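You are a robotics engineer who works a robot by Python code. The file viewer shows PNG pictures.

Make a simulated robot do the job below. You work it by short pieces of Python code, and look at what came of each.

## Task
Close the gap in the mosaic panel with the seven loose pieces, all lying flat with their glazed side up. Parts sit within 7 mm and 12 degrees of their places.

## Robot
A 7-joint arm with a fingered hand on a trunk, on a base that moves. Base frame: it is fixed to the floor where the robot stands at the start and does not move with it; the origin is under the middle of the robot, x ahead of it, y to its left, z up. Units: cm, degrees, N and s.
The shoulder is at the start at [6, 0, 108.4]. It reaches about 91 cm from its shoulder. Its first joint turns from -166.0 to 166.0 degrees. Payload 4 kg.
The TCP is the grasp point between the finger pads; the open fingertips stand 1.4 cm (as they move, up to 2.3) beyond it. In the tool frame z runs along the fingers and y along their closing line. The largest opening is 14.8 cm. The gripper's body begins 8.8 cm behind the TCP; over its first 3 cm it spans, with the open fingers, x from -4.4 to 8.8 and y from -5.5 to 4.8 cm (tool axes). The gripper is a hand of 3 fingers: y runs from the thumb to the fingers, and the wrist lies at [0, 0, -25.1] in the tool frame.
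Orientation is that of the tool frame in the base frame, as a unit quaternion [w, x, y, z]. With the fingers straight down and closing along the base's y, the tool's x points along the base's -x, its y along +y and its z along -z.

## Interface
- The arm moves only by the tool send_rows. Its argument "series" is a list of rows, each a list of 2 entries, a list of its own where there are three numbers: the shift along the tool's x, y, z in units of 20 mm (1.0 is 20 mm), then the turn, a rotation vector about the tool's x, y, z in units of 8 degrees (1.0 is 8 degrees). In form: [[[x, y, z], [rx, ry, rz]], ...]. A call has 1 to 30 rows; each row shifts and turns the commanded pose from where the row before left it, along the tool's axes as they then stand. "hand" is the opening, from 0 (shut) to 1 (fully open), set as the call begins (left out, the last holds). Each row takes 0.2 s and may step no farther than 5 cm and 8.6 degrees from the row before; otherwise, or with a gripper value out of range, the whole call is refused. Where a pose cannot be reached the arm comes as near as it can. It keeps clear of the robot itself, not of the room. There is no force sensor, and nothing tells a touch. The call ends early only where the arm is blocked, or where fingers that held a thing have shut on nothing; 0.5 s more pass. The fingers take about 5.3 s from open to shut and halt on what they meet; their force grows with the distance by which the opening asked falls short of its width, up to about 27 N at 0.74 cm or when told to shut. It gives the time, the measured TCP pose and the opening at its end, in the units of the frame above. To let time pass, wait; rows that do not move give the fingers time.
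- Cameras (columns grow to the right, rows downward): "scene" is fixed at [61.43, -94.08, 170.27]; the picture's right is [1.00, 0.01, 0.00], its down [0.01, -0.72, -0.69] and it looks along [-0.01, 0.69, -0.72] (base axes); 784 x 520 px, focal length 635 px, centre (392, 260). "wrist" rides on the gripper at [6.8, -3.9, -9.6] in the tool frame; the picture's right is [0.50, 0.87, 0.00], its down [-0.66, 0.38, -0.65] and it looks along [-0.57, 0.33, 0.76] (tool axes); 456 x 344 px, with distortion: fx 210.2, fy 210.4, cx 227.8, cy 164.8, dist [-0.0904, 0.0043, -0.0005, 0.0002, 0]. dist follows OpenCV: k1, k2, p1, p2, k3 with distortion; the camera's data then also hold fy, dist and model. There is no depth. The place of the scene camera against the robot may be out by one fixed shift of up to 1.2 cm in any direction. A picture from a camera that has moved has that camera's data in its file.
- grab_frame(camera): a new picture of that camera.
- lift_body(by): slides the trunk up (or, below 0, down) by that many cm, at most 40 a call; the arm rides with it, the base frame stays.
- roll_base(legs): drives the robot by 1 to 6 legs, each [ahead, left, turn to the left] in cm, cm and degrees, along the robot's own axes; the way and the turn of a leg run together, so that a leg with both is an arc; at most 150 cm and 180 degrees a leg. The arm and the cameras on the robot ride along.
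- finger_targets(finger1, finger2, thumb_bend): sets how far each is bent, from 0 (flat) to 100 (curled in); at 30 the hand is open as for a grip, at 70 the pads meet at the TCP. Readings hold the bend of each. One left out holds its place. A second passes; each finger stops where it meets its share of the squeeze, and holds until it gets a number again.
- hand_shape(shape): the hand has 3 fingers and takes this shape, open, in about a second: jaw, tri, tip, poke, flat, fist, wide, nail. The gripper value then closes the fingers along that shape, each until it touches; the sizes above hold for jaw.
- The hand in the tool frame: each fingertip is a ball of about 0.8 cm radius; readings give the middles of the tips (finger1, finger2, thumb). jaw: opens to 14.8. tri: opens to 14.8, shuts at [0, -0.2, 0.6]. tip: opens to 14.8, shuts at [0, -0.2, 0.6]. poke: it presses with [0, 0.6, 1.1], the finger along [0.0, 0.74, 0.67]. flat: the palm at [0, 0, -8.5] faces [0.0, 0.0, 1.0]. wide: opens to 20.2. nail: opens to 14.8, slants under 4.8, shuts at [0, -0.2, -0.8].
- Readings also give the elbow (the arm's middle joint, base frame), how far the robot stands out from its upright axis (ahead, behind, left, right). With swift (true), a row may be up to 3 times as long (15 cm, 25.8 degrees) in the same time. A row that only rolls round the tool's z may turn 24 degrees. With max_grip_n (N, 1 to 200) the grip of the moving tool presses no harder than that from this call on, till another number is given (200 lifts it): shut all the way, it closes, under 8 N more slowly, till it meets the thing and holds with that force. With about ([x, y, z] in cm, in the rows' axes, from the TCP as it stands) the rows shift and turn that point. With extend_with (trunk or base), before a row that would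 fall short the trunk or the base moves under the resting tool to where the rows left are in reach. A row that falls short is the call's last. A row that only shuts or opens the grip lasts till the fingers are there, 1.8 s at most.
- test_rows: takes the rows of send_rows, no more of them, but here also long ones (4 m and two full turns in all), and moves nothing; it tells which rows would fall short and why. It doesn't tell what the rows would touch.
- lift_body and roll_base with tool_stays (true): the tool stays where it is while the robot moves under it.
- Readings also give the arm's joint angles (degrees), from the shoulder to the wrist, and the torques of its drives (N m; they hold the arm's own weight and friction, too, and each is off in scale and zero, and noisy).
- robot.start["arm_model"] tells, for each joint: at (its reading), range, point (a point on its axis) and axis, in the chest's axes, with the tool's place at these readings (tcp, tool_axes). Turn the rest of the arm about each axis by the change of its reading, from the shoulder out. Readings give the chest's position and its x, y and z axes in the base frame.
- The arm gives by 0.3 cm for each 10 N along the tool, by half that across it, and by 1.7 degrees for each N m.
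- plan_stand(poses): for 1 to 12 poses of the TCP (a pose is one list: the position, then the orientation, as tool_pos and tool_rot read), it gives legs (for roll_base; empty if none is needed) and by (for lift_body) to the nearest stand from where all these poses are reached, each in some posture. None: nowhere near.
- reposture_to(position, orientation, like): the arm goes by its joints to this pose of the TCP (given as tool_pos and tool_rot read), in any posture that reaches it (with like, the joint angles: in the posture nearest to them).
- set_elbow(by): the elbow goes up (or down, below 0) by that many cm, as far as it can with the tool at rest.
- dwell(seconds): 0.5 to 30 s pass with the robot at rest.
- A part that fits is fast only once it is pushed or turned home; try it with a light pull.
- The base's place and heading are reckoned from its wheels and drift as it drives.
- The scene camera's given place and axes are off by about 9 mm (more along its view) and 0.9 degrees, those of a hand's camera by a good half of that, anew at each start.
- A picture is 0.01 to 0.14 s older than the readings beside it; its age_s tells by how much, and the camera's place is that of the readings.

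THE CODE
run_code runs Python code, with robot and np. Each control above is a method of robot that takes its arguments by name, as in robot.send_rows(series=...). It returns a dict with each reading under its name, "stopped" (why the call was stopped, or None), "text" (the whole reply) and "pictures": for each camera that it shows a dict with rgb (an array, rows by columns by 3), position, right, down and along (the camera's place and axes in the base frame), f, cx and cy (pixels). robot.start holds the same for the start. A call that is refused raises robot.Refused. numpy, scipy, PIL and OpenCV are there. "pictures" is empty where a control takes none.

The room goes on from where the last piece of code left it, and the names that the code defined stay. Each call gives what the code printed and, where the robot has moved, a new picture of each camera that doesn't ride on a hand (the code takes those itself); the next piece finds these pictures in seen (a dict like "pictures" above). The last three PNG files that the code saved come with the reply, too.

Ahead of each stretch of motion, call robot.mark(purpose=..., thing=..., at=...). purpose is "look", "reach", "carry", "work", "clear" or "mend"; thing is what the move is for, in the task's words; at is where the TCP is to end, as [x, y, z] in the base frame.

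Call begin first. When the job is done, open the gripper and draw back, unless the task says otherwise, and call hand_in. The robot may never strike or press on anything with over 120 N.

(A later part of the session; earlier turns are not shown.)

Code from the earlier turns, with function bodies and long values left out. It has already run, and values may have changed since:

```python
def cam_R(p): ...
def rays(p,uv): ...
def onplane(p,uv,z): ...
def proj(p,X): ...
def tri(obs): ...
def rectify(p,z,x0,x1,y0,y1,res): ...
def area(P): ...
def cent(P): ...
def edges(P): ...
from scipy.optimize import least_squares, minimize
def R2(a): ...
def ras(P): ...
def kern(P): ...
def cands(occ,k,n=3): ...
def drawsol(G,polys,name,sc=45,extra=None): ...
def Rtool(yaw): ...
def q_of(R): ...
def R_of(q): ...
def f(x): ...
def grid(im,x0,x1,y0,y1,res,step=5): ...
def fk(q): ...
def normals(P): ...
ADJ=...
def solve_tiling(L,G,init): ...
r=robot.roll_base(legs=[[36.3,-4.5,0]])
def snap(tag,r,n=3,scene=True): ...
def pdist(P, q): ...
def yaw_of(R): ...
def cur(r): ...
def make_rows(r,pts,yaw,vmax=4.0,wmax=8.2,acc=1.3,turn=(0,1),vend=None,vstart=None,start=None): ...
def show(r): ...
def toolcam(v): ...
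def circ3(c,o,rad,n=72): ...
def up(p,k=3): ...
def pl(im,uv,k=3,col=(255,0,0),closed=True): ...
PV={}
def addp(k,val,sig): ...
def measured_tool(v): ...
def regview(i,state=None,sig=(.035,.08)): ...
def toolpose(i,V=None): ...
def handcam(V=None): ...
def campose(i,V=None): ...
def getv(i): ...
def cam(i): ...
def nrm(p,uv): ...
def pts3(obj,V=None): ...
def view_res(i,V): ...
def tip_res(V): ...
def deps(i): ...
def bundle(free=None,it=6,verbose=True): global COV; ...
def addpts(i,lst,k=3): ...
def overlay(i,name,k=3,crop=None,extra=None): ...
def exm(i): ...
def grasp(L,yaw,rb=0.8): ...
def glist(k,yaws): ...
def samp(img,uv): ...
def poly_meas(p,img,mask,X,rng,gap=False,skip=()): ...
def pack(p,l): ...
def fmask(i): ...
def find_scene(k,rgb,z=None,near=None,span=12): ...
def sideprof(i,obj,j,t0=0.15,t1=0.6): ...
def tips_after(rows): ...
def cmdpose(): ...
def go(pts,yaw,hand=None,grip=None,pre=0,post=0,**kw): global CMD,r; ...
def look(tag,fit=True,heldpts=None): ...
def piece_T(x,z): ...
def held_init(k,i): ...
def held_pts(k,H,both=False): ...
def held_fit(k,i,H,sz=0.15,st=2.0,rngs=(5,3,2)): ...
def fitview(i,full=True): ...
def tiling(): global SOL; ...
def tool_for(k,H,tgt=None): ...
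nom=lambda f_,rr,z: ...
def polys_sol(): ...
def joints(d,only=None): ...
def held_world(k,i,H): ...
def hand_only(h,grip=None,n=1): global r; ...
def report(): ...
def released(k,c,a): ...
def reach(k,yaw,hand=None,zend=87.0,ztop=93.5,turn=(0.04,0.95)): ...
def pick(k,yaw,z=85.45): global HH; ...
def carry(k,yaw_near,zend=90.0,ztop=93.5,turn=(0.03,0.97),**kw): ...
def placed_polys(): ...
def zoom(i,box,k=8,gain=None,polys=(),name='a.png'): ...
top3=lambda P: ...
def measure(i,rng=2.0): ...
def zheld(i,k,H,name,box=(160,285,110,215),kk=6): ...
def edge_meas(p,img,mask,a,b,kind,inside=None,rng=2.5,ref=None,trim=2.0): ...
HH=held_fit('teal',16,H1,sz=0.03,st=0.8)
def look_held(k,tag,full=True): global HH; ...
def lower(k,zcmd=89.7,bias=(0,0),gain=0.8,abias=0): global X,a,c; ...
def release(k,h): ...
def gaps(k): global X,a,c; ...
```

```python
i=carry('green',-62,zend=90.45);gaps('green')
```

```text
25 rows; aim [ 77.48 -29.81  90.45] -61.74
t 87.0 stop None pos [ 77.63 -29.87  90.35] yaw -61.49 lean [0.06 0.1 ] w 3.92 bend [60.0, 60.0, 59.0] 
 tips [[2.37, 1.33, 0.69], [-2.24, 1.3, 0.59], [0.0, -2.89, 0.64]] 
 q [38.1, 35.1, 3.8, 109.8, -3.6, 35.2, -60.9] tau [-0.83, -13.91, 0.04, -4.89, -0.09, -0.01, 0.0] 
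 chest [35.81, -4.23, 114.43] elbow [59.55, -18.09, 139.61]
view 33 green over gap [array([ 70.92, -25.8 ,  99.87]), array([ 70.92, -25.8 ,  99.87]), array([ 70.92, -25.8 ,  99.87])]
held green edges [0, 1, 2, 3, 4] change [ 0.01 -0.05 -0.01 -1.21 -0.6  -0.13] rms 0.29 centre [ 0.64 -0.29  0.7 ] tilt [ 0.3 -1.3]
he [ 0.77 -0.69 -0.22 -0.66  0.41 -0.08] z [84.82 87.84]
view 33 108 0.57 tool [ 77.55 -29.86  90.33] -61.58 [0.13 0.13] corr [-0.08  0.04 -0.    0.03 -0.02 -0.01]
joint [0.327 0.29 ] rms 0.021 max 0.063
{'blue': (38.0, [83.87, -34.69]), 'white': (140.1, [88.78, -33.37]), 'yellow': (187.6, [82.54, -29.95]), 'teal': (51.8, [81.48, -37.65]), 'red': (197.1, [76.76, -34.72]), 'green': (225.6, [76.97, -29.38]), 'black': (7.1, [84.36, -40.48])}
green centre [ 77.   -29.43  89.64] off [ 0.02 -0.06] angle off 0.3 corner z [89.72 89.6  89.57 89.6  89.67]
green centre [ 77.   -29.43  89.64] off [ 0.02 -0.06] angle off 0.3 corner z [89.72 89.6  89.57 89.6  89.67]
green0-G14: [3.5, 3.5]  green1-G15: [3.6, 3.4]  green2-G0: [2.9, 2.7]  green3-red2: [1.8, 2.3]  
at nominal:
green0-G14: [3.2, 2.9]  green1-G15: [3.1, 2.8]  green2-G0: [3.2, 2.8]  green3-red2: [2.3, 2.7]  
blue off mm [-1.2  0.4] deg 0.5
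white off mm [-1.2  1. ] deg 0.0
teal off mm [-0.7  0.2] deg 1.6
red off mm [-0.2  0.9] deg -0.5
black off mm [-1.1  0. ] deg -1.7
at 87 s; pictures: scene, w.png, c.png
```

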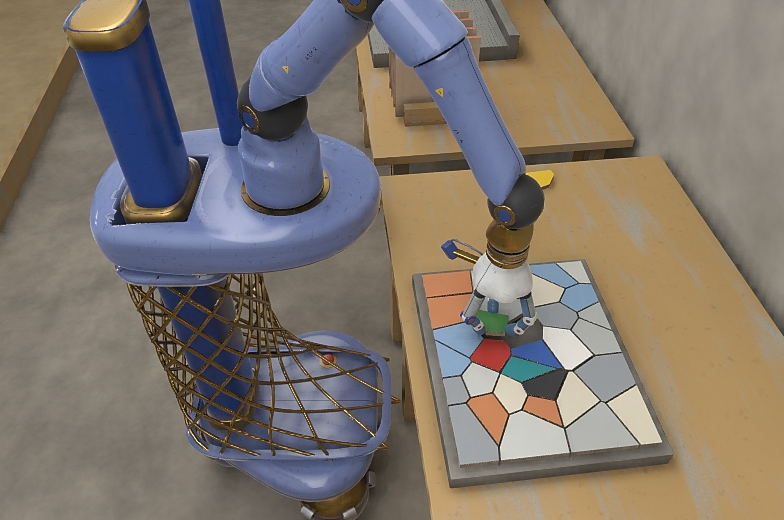

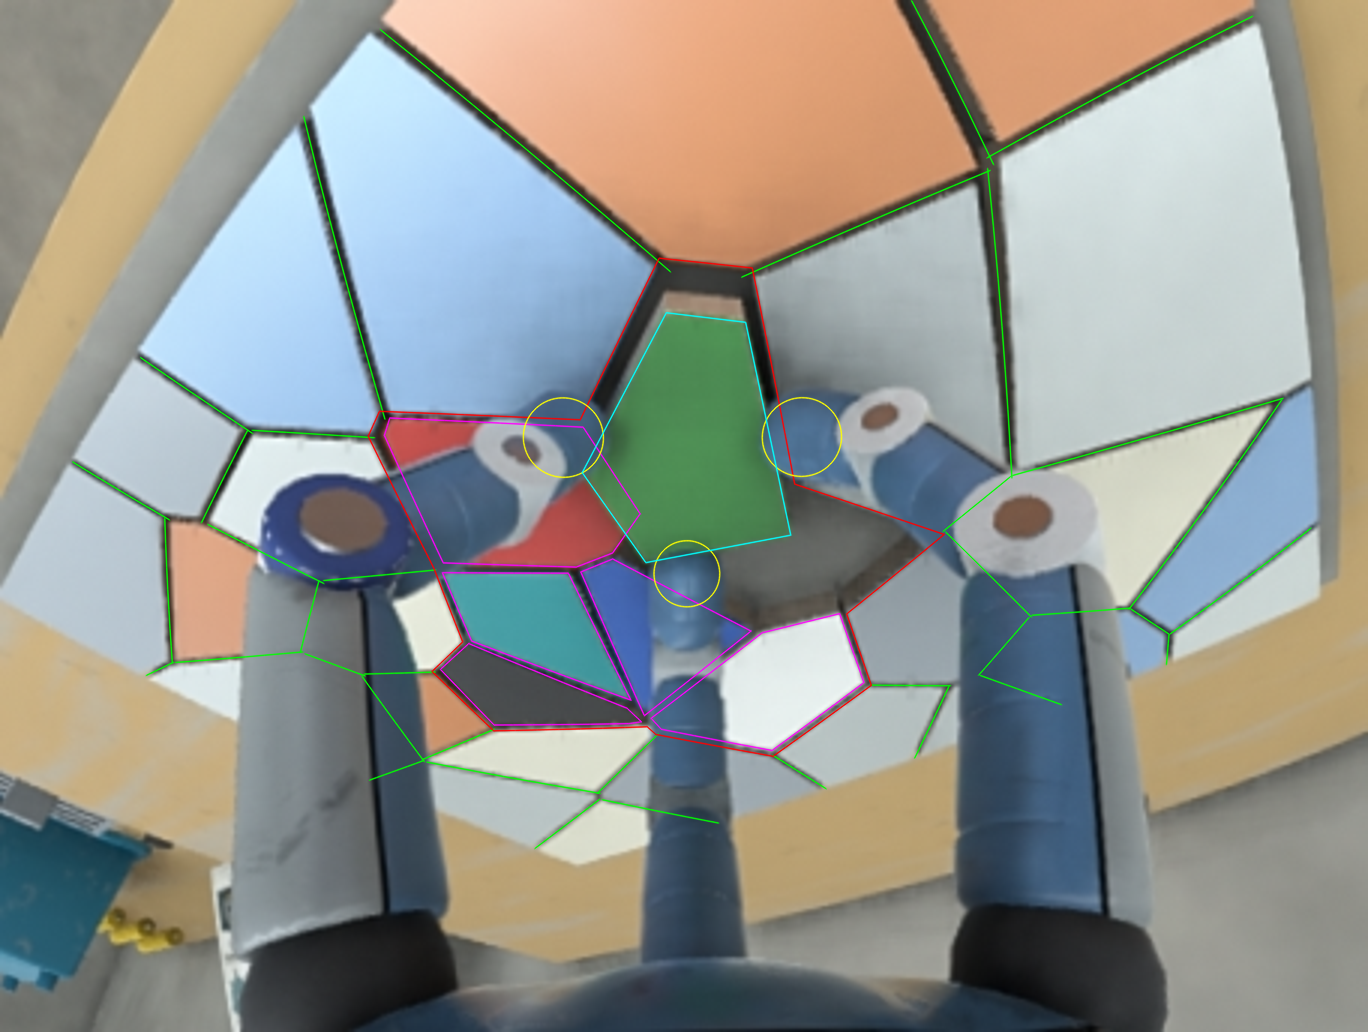

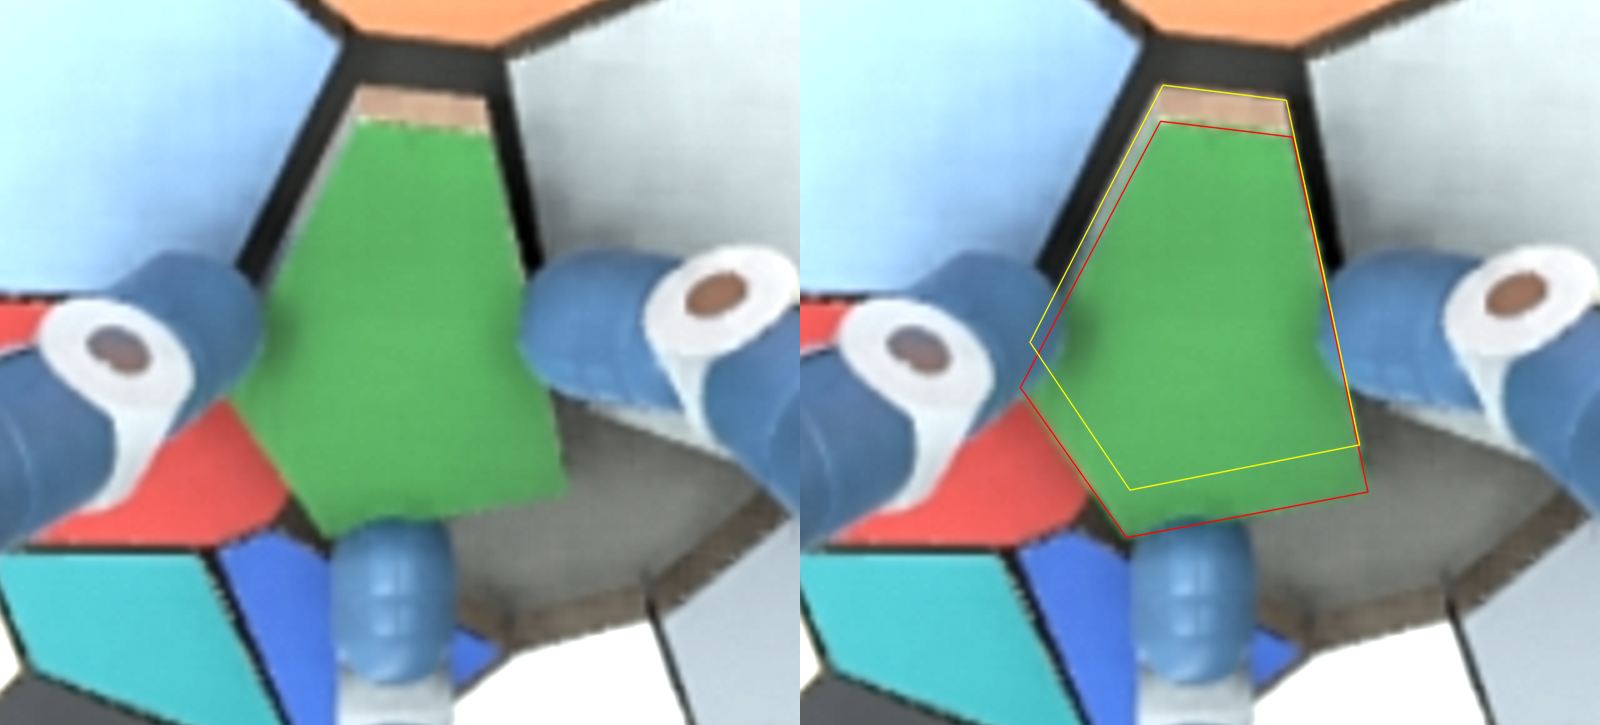

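```python
i=lower('green',89.6,bias=(-0.06,0.05),gain=0.75)
```

```text
green centre [ 77.   -29.43  89.64] off [ 0.02 -0.06] angle off 0.3 corner z [89.72 89.6  89.57 89.6  89.67]
4 rows; aim [ 77.42 -29.73  89.6 ] -62.01
t 88.1 stop None pos [ 77.34 -29.74  89.47] yaw -62.1 lean [0.16 0.04] w 3.92 bend [60.0, 60.0, 59.0] 
 tips [[2.37, 1.33, 0.69], [-2.24, 1.3, 0.59], [0.0, -2.89, 0.64]] 
 q [38.0, 35.9, 3.6, 110.4, -3.6, 33.7, -60.5] tau [-0.06, -14.14, 0.21, -4.32, -0.08, 0.01, -0.03] 
 chest [35.81, -4.23, 114.43] elbow [59.62, -18.15, 139.14]
view 34 green down [array([ 70.62, -25.6 ,  99.  ]), array([ 70.62, -25.6 ,  99.  ]), array([ 70.62, -25.6 ,  99.  ])]
held green edges [0, 1, 2, 3, 4] change [ 0.   -0.   -0.01 -0.39  0.1  -0.28] rms 0.28 centre [ 0.64 -0.3   0.69] tilt [ 0.2 -1.7]
he [ 0.77 -0.68 -0.22 -0.66  0.41 -0.08] z [84.82 87.84]
view 34 98 0.67 tool [ 77.35 -29.77  89.46] -62.06 [0.13 0.12] corr [ 0.04 -0.01  0.01  0.05 -0.03  0.03]
green centre [ 76.79 -29.34  88.78] off [-0.18  0.04] angle off 0.1 corner z [88.88 88.74 88.7  88.72 88.8 ]
green0-G14: [3.3, 3.1]  green1-G15: [1.4, 1.2]  green2-G0: [1.8, 1.5]  green3-red2: [2.5, 2.8]
at 88 s; pictures: scene, w.png, c.png
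```

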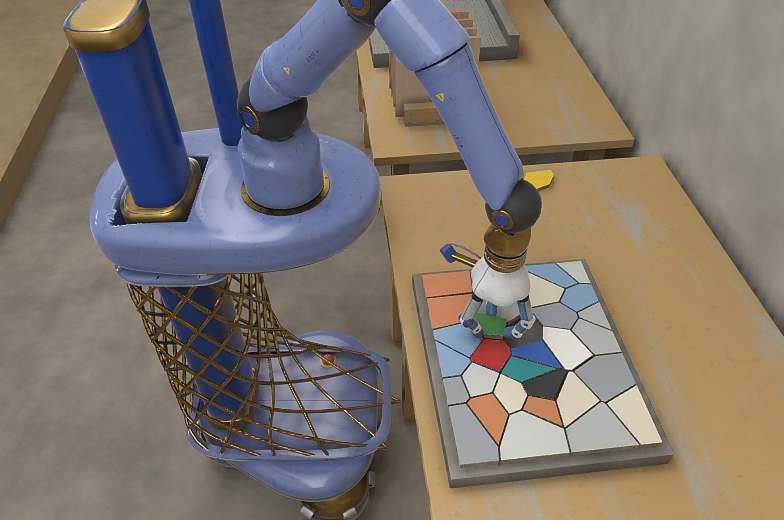

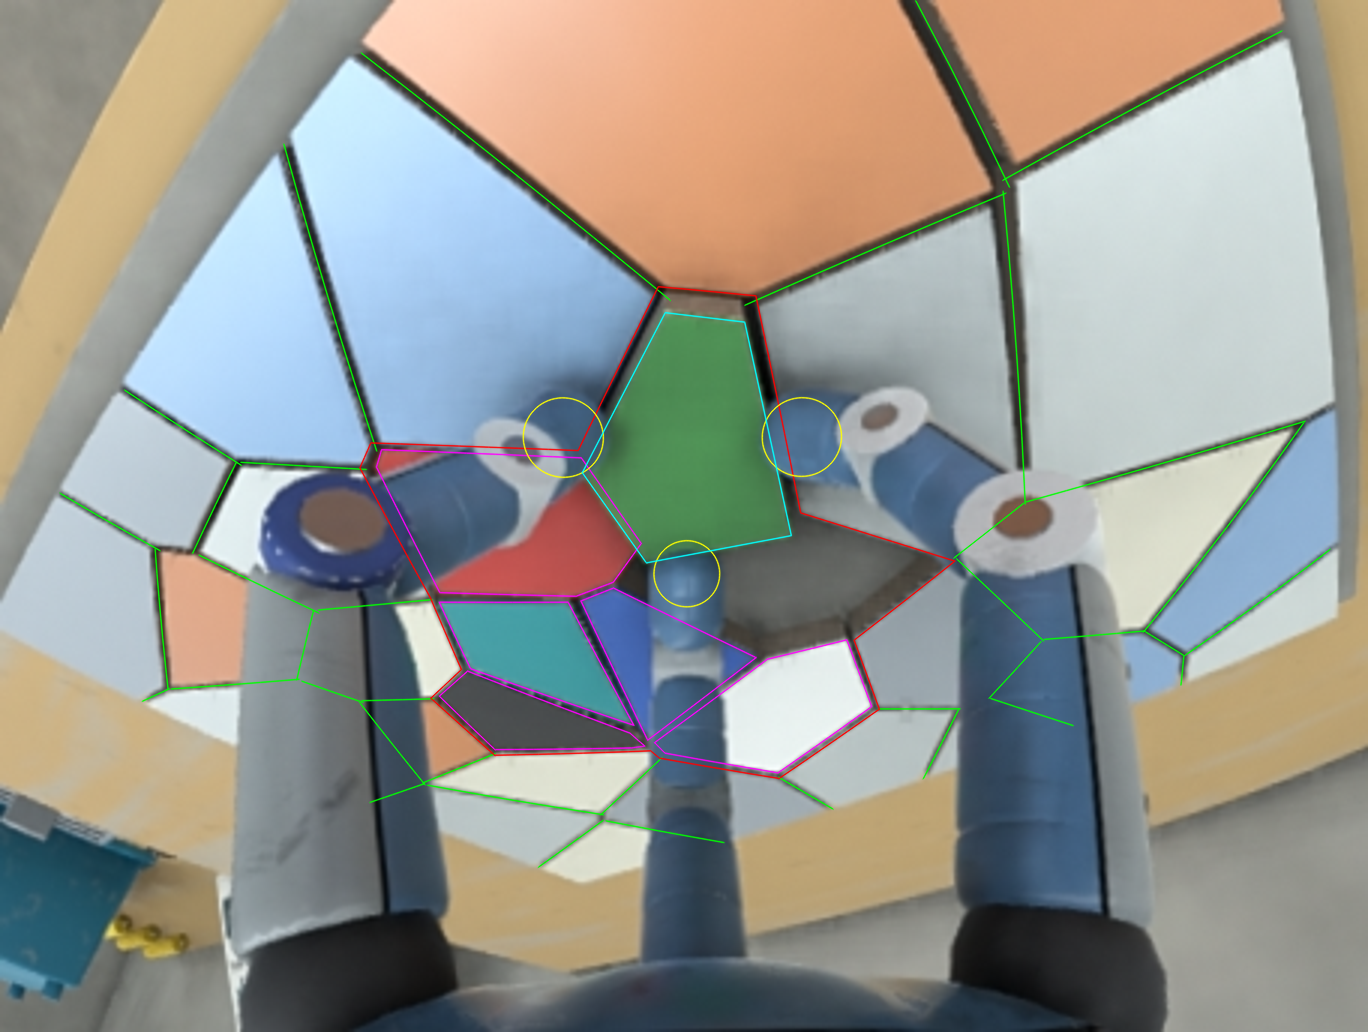

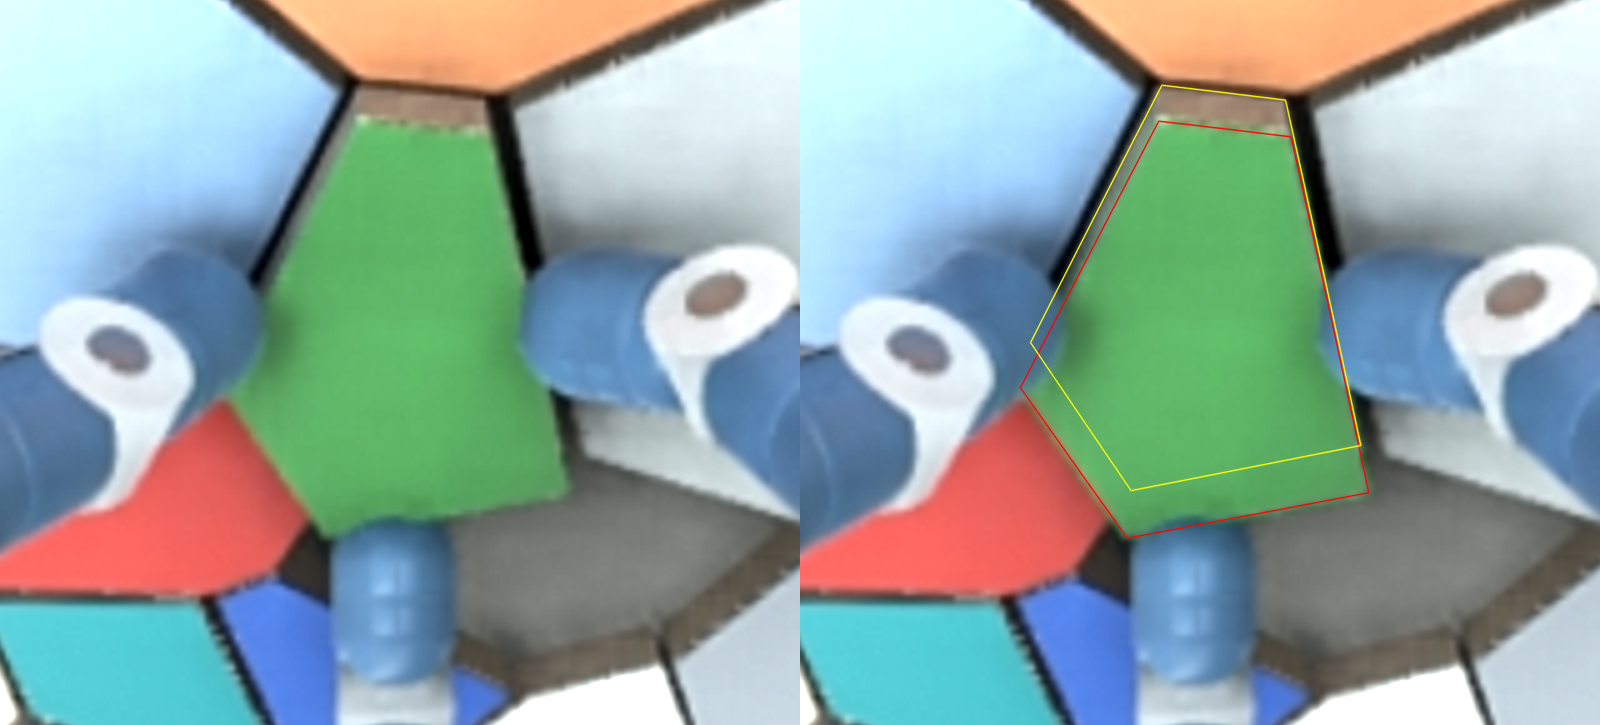

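```python
i=release('green',0.36)
glist('yellow',range(-58,-42,2));joints(dict(placed_polys(),yellow=polys_sol()['yellow']),'yellow')
```

```text
t 89.5 stop None pos [ 77.34 -29.74  89.51] yaw -62.1 lean [0.16 0.04] w 5.12 bend [56.0, 56.0, 56.0] 
 tips [[2.95, 1.68, 0.65], [-2.99, 1.69, 0.63], [0.05, -3.41, 0.62]] 
 q [38.0, 35.9, 3.6, 110.4, -3.6, 33.8, -60.5] tau [-0.4, -13.95, 0.01, -4.59, -0.06, 0.04, -0.04] 
 chest [35.8, -4.23, 114.43] elbow [59.62, -18.15, 139.14]
view 35 released green [array([ 70.61, -25.6 ,  99.03]), array([ 70.61, -25.6 ,  99.03]), array([ 70.61, -25.6 ,  99.03])]
he [ 0.77 -0.68 -0.22 -0.66  0.41 -0.07] z [84.82 87.84]
view 35 114 0.72 tool [ 77.35 -29.77  89.5 ] -62.06 [0.13 0.11] corr [ 0.04 -0.01  0.01  0.04 -0.02  0.03]
joint [0.321 0.293] rms 0.02 max 0.065
{'blue': (38.0, [83.86, -34.69]), 'white': (140.1, [88.78, -33.37]), 'yellow': (187.6, [82.54, -29.96]), 'teal': (51.8, [81.48, -37.64]), 'red': (197.1, [76.76, -34.73]), 'green': (225.6, [76.98, -29.39]), 'black': (7.1, [84.36, -40.48])}
blue off mm [-1.2  0.4] deg 0.5
white off mm [-1.2  1. ] deg 0.0
teal off mm [-0.8  0.2] deg 1.6
red off mm [-0.3  1. ] deg -0.5
green off mm [-1.5 -0.1] deg -0.1
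black off mm [-1.1 -0. ] deg -1.7
dz [-0.00919071]
green0-G14: [3.8, 3.4]  green1-G15: [1.9, 1.7]  green2-G0: [1.8, 1.5]  green3-red2: [1.7, 2.1]  
   -58 [92.11 13.  ] 3.54 [  8.   2. -14.] 1.8 [4, 2, 0] 0.19
   -56 [92.09 12.98] 3.55 [  6.  -0. -16.] 4.4 [4, 2, 0] 0.29
   -54 [92.07 12.95] 3.56 [  4.  -2. -18.] 7.0 [4, 2, 0] 0.38
   -52 [92.05 12.93] 3.57 [  2.  -4. -20.] 9.5 [4, 2, 0] 0.47
   -50 [92.03 12.9 ] 3.59 [  0.  -6. -22.] 12.1 [4, 2, 0] 0.57
   -48 [92.01 12.88] 3.61 [ -2.  -8. -24.] 14.6 [4, 2, 0] 0.66
   -46 [91.99 12.85] 3.64 [ -4. -10. -26.] 17.1 [4, 2, 0] 0.76
   -44 [91.97 12.83] 3.67 [ -6. -12. -28.] 19.6 [4, 2, 0] 0.86
yellow0-G12: [3.0, 3.3]  yellow1-G13: [2.8, 3.0]  green4-yellow2: [4.4, 5.0]  red1-yellow3: [2.6, 3.6]  blue2-yellow4: [2.3, 3.0]  yellow5-white2: [1.5, 2.1]
at 90 s; pictures: scene, w.png, c.png
```

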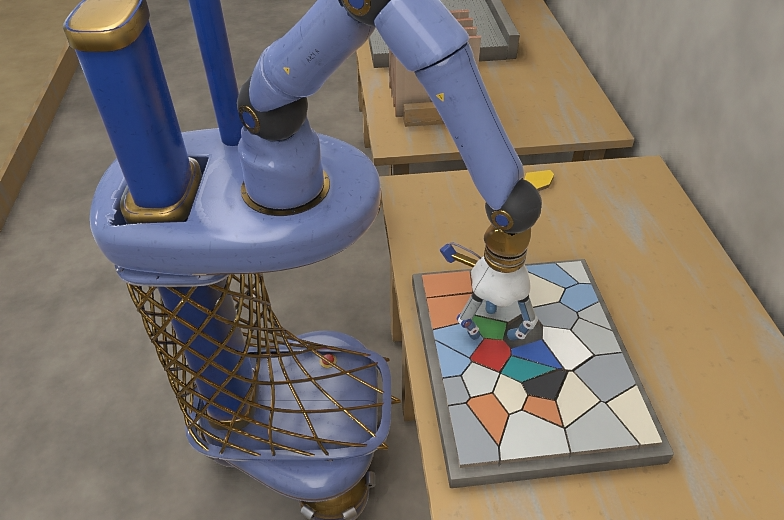

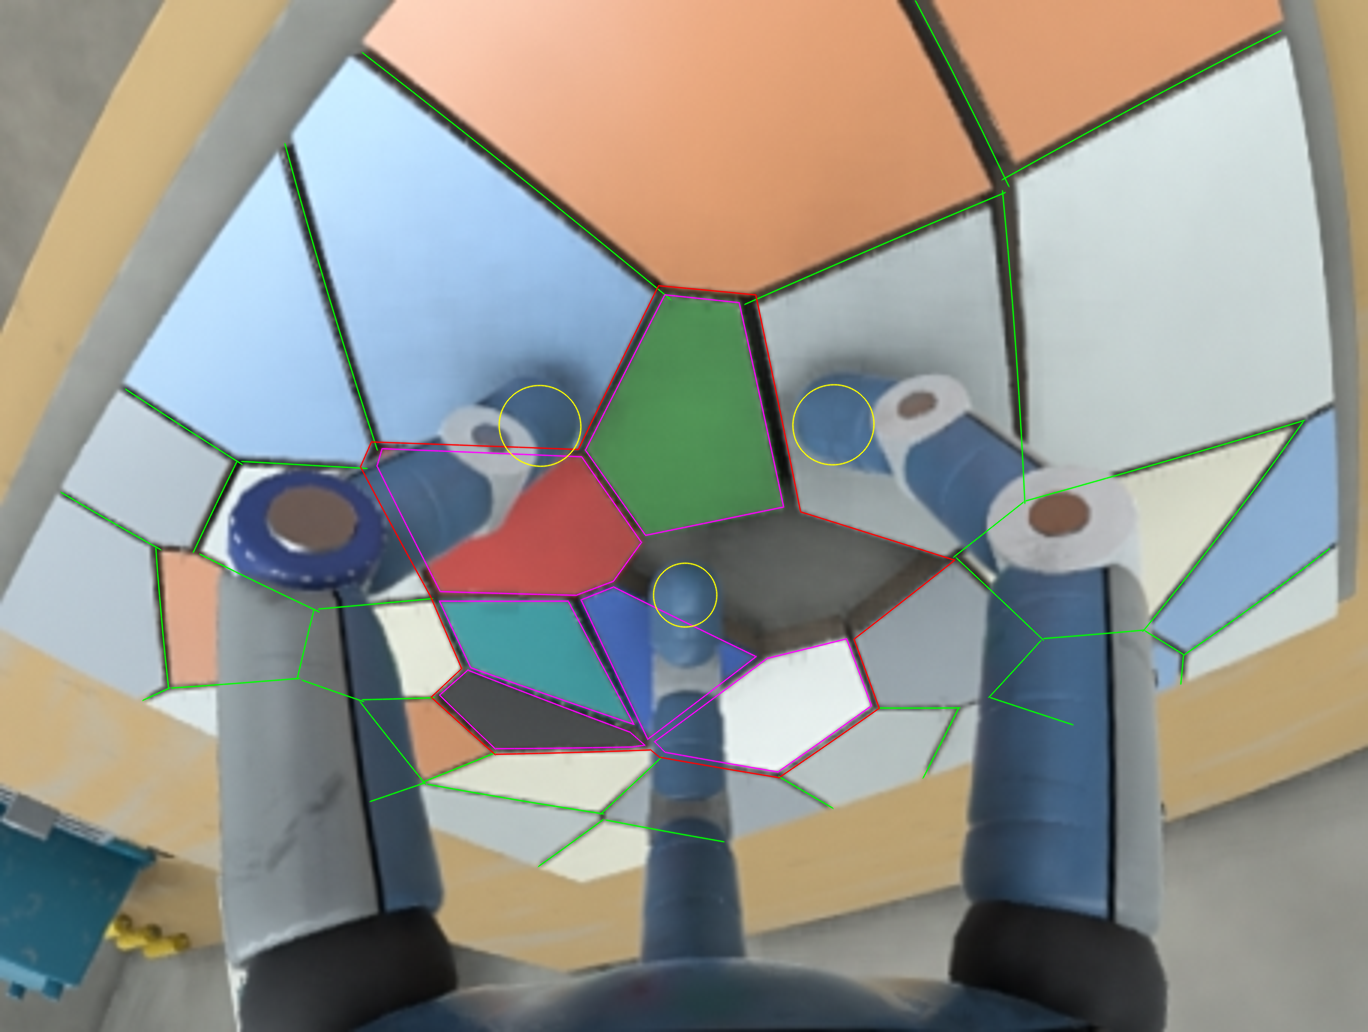

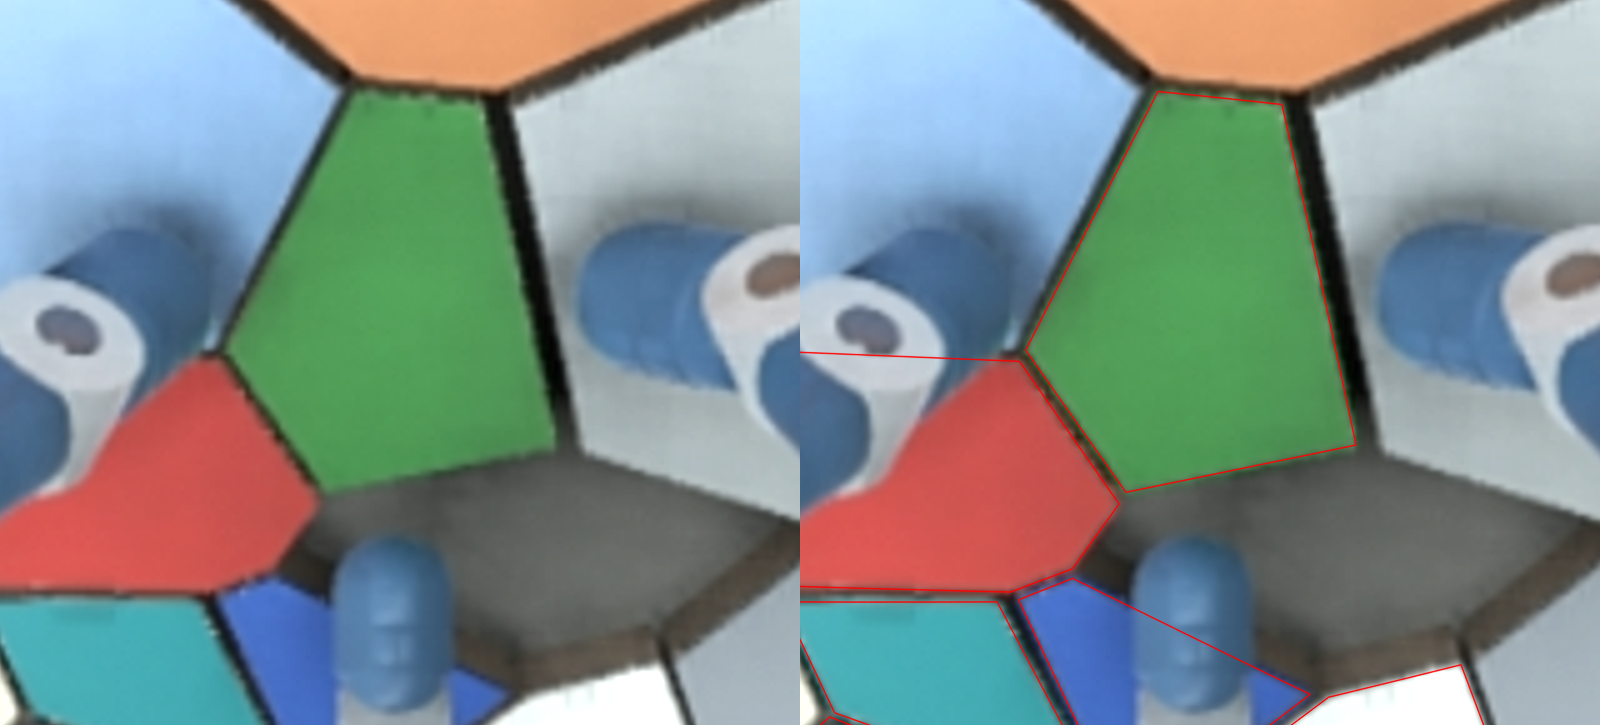

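```python
i=reach('yellow',-52,hand=0.47)
```

```text
18 rows; aim [92.05 12.93 87.  ] -52
t 93.6 stop None pos [91.97 12.89 86.9 ] yaw -51.95 lean [-0.15 -0.05] w 6.77 bend [51.0, 51.0, 52.0] 
 tips [[3.7, 2.07, 0.61], [-3.69, 2.11, 0.54], [-0.04, -4.22, 0.64]] 
 q [-14.3, 50.7, 7.4, 86.2, -8.2, 43.8, -13.5] tau [-0.61, -17.33, 0.76, -5.6, -0.01, 0.09, 0.01] 
 chest [35.81, -4.22, 114.43] elbow [69.04, 2.88, 132.67]
view 36 over yellow [array([84.8 , 15.73, 96.3 ]), array([84.8 , 15.73, 96.3 ]), array([84.8 , 15.73, 96.3 ])]
he [ 0.77 -0.69 -0.22 -0.66  0.41 -0.08] z [84.82 87.84]
view 36 12 0.23 tool [92.01 12.79 86.83] -51.99 [-0.18 -0.01] corr [ 0.   -0.04  0.03 -0.   -0.01 -0.01]
edges seen [0 1 2 3 4 5]
   -58 [92.12 13.02] 3.54 [  8.   2. -14.] 1.6 [4, 2, 0] 0.2
   -56 [92.1 13. ] 3.54 [  6.   0. -16.] 4.2 [4, 2, 0] 0.3
   -54 [92.08 12.97] 3.55 [  4.  -2. -18.] 6.8 [4, 2, 0] 0.39
   -52 [92.06 12.95] 3.57 [  2.  -4. -20.] 9.4 [4, 2, 0] 0.48
   -50 [92.04 12.92] 3.59 [  0.  -6. -22.] 11.9 [4, 2, 0] 0.58
   -48 [92.02 12.9 ] 3.61 [ -2.  -8. -24.] 14.5 [4, 2, 0] 0.67
   -46 [92.   12.87] 3.64 [ -4. -10. -26.] 17.0 [4, 2, 0] 0.77
at 94 s; pictures: scene, w.png
```

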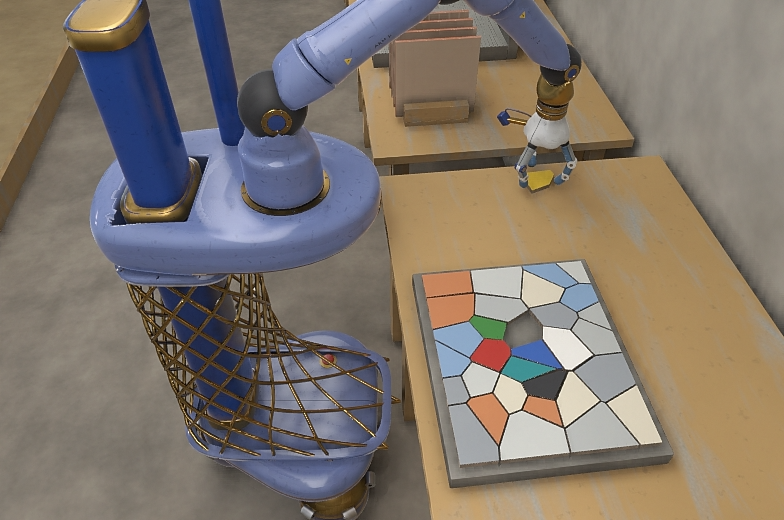

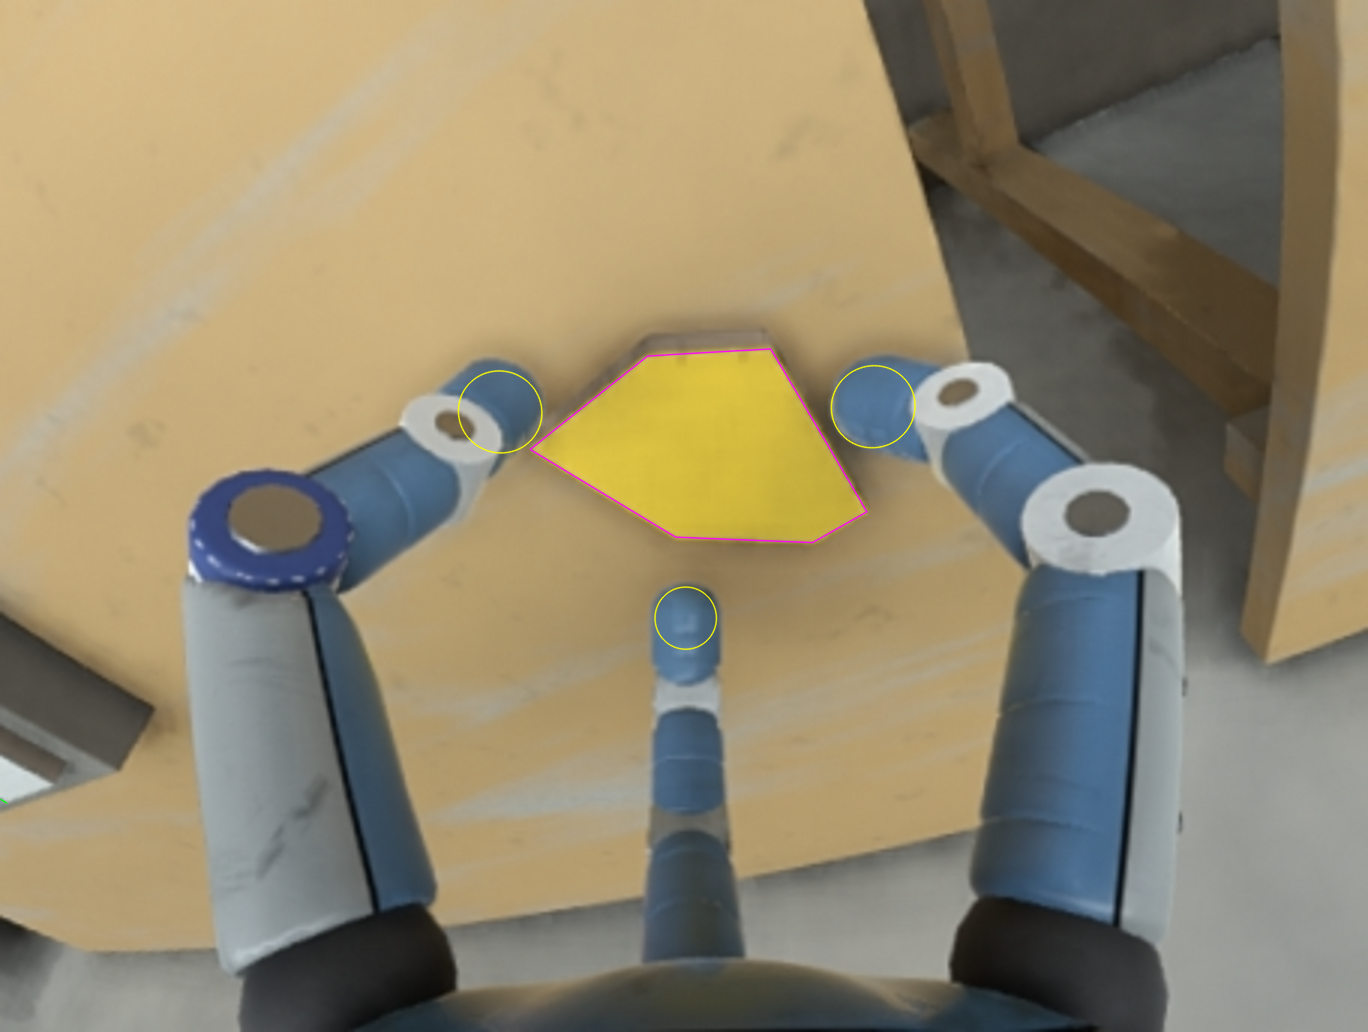

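```python
i=pick('yellow',-53,z=85.7)
xy,yaw=tool_for('yellow',HH);yaw+=360*np.round((-225-yaw)/360);P=CMD[0]
print(len(make_rows(r,[[P[0],P[1],87.5],[P[0],P[1],93.5],[*xy,93.5],[*xy,90.5]],yaw,turn=(0.03,0.97),vstart=0.7,vend=0.7)))
```

```text
3 rows; aim [92.07 12.96 85.7 ] -53
t 94.5 stop None pos [92.03 12.88 85.71] yaw -52.82 lean [-0.15 -0.05] w 6.77 bend [51.0, 51.0, 52.0] 
 tips [[3.7, 2.07, 0.61], [-3.69, 2.11, 0.54], [-0.04, -4.22, 0.64]] 
 q [-14.8, 52.3, 7.0, 85.7, -8.2, 42.7, -12.6] tau [-0.3, -17.38, 0.73, -5.28, -0.05, -0.04, -0.09] 
 chest [35.81, -4.21, 114.43] elbow [69.66, 3.16, 132.09]
t 95.7 stop None pos [92.03 12.86 85.7 ] yaw -52.82 lean [-0.15 -0.05] w 4.97 bend [57.0, 55.0, 57.0] 
 tips [[2.81, 1.66, 0.59], [-2.99, 1.81, 0.66], [-0.03, -3.14, 0.61]] 
 q [-14.8, 52.3, 7.0, 85.7, -8.2, 42.7, -12.6] tau [-0.16, -17.33, 0.93, -5.53, -0.02, 0.04, -0.08] 
 chest [35.81, -4.21, 114.42] elbow [69.66, 3.16, 132.09]
view 37 grip yellow [array([84.78, 15.97, 95.  ]), array([84.78, 15.97, 95.  ]), array([84.78, 15.97, 95.  ])]
held yellow edges [0, 1, 2, 3, 4, 5] change [-0.16  0.06  0.    0.18  0.03 -1.27] rms 0.31 centre [-0.08  0.72  0.73] tilt [0.1 0. ]
he [ 0.77 -0.69 -0.22 -0.66  0.41 -0.08] z [84.82 87.84]
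view 37 0 None tool [92.01 12.89 85.55] -52.81 [-0.21 -0.01] corr [0. 0. 0. 0. 0. 0.]
held yellow edges [0, 1, 2, 3, 4, 5] change [-0.16  0.06  0.    0.18  0.04 -1.26] rms 0.31 centre [-0.08  0.72  0.73] tilt [0.1 0. ]
joint [0.315 0.3  ] rms 0.018 max 0.054
{'blue': (37.9, [83.87, -34.7]), 'white': (140.0, [88.77, -33.37]), 'yellow': (187.4, [82.54, -29.98]), 'teal': (51.7, [81.49, -37.64]), 'red': (197.1, [76.78, -34.72]), 'green': (225.7, [76.99, -29.39]), 'black': (7.1, [84.36, -40.47])}
(array([ 83.11283711, -29.54276566]), np.float64(134.04327977619027))
29
at 96 s; pictures: scene, w.png
```

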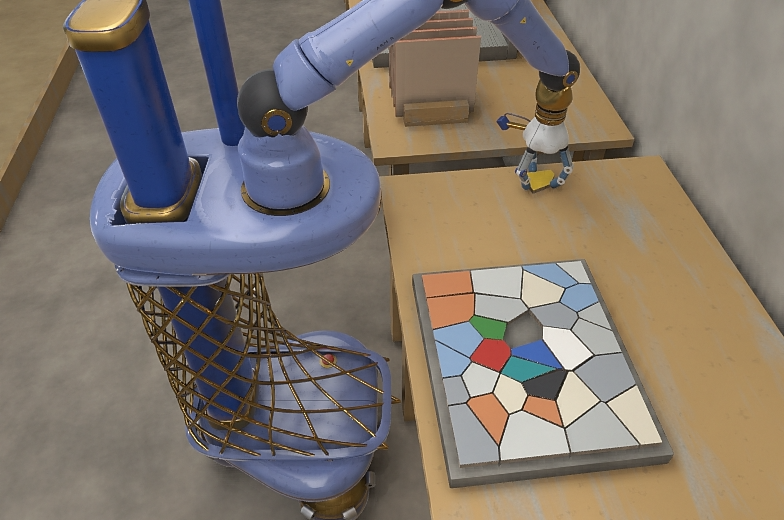

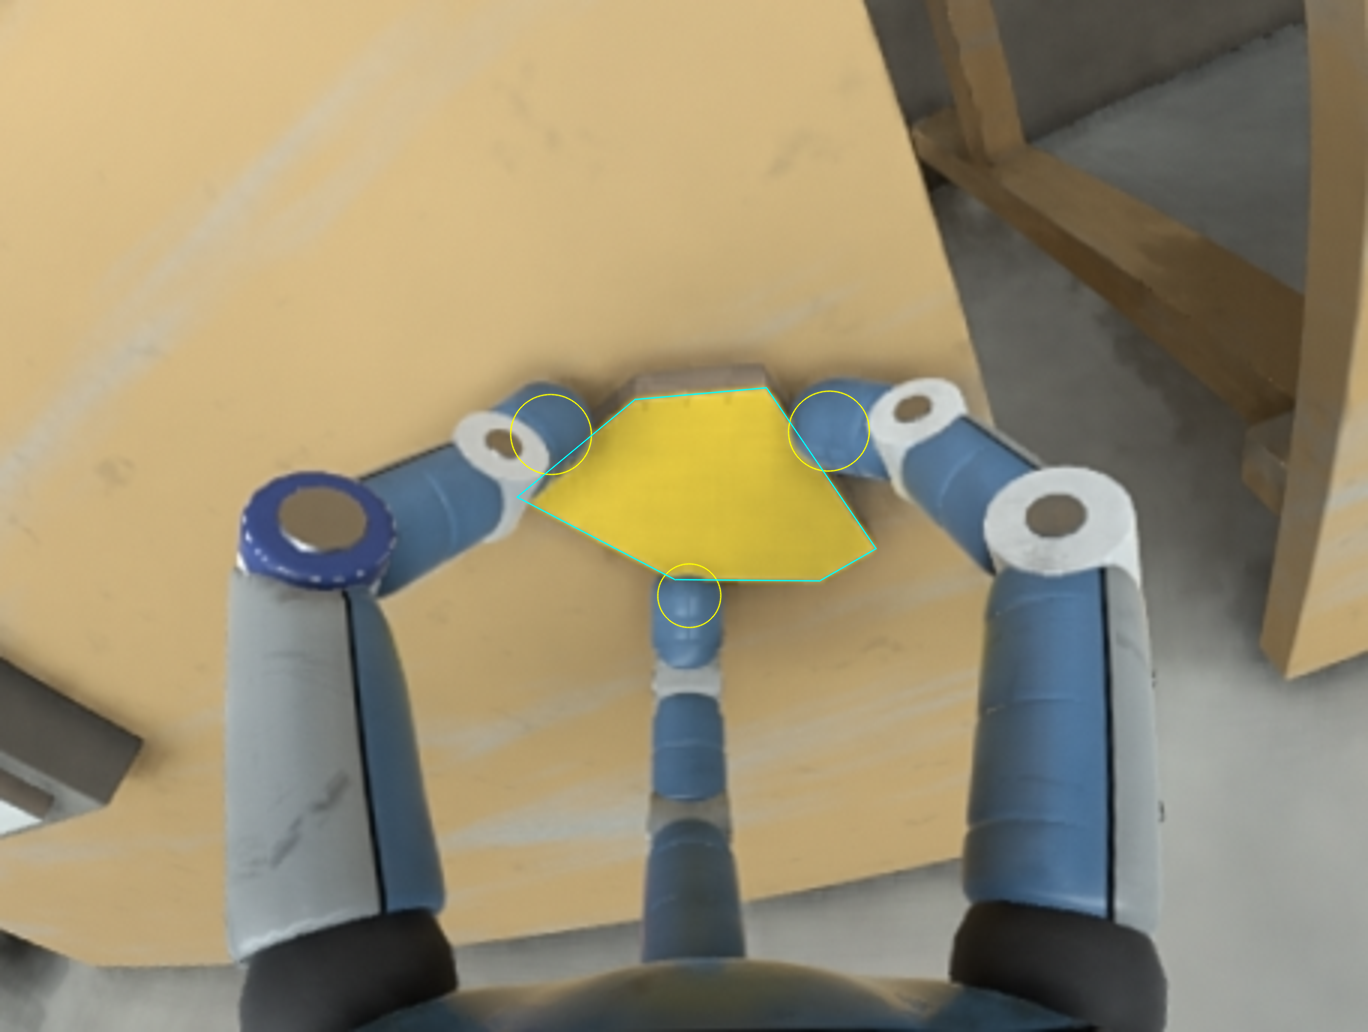

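```python
i=carry('yellow',-226,zend=90.45);gaps('yellow')
def centre_in_hole(k):
    d=dict(placed_polys(),G=PV['G'])
    def f(x):
        d[k]=PV['L'+k]@R2(SOL[k][0]+np.radians(x[2])).T+SOL[k][1]+x[:2];o=[]
        for (a_,i_),(b,j) in ADJ:
            if k not in (a_,b): continue
            A=d[a_];B=d[b];n=normals(B)[j]*(-1 if b=='G' else 1);m=(B[j]+B[(j+1)%len(B)])/2
            o+=[(v-m)@n for v in (A[i_],A[(i_+1)%len(A)])]
        return np.array(o)
    o=minimize(lambda x:np.log(np.exp(-f(x)/0.06).sum()),[0,0,0]);print('best bias',o.x.round(2),(f(o.x)*10).round(1));return o.x
bx=centre_in_hole('yellow')
```

```text
29 rows; aim [ 83.11 -29.54  90.45] -225.96
t 101.8 stop None pos [ 83.01 -29.6   90.27] yaw -225.8 lean [ 0.11 -0.04] w 4.93 bend [57.0, 56.0, 57.0] 
 tips [[2.77, 1.58, 0.6], [-2.99, 1.81, 0.66], [-0.03, -3.14, 0.61]] 
 q [7.5, 44.9, -32.1, 99.4, 31.9, 45.1, 80.1] tau [-0.39, -15.82, -2.87, -4.59, 0.05, -0.11, -0.08] 
 chest [35.8, -4.21, 114.43] elbow [67.1, -10.03, 136.12]
view 38 yellow over gap [array([ 90.43, -31.64,  99.89]), array([ 90.43, -31.64,  99.89]), array([ 90.43, -31.64,  99.89])]
held yellow edges [0, 1, 2, 3, 4, 5] change [ 0.   -0.   -0.01 -0.42 -0.03 -0.24] rms 0.27 centre [-0.08  0.72  0.72] tilt [ 0.1 -0.4]
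he [ 0.77 -0.68 -0.22 -0.66  0.41 -0.07] z [84.82 87.84]
view 38 98 0.53 tool [ 82.93 -29.59  90.28] 134.09 [ 0.05 -0.12] corr [-0.01 -0.04 -0.02 -0.05  0.03 -0.08]
joint [0.313 0.301] rms 0.018 max 0.053
{'blue': (38.0, [83.87, -34.69]), 'white': (140.0, [88.77, -33.37]), 'yellow': (187.4, [82.54, -29.98]), 'teal': (51.7, [81.49, -37.63]), 'red': (197.1, [76.78, -34.72]), 'green': (225.7, [76.99, -29.39]), 'black': (7.1, [84.36, -40.47])}
yellow centre [ 82.37 -30.03  89.56] off [-0.17 -0.05] angle off 0.3 corner z [89.54 89.53 89.56 89.59 89.59 89.56]
yellow centre [ 82.37 -30.03  89.56] off [-0.17 -0.05] angle off 0.3 corner z [89.54 89.53 89.56 89.59 89.59 89.56]
yellow0-G12: [5.0, 5.4]  yellow1-G13: [2.2, 2.5]  green4-yellow2: [3.1, 3.4]  red1-yellow3: [1.3, 1.7]  blue2-yellow4: [2.4, 2.8]  yellow5-white2: [3.3, 3.4]  
at nominal:
yellow0-G12: [3.3, 3.5]  yellow1-G13: [3.0, 3.0]  green4-yellow2: [4.5, 5.0]  red1-yellow3: [3.0, 3.5]  blue2-yellow4: [2.2, 2.9]  yellow5-white2: [1.7, 1.7]  
blue off mm [-1.2  0.4] deg 0.6
white off mm [-1.1  1. ] deg 0.1
teal off mm [-0.9  0.2] deg 1.7
red off mm [-0.4  1. ] deg -0.5
green off mm [-1.6 -0.1] deg -0.2
black off mm [-1.1 -0.1] deg -1.7
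best bias [-0.07  0.02 -0.01] [3.8 4.  2.4 2.4 3.8 4.2 2.5 3.  2.6 3.4 2.4 2.4]
at 102 s; pictures: scene, w.png, c.png
```

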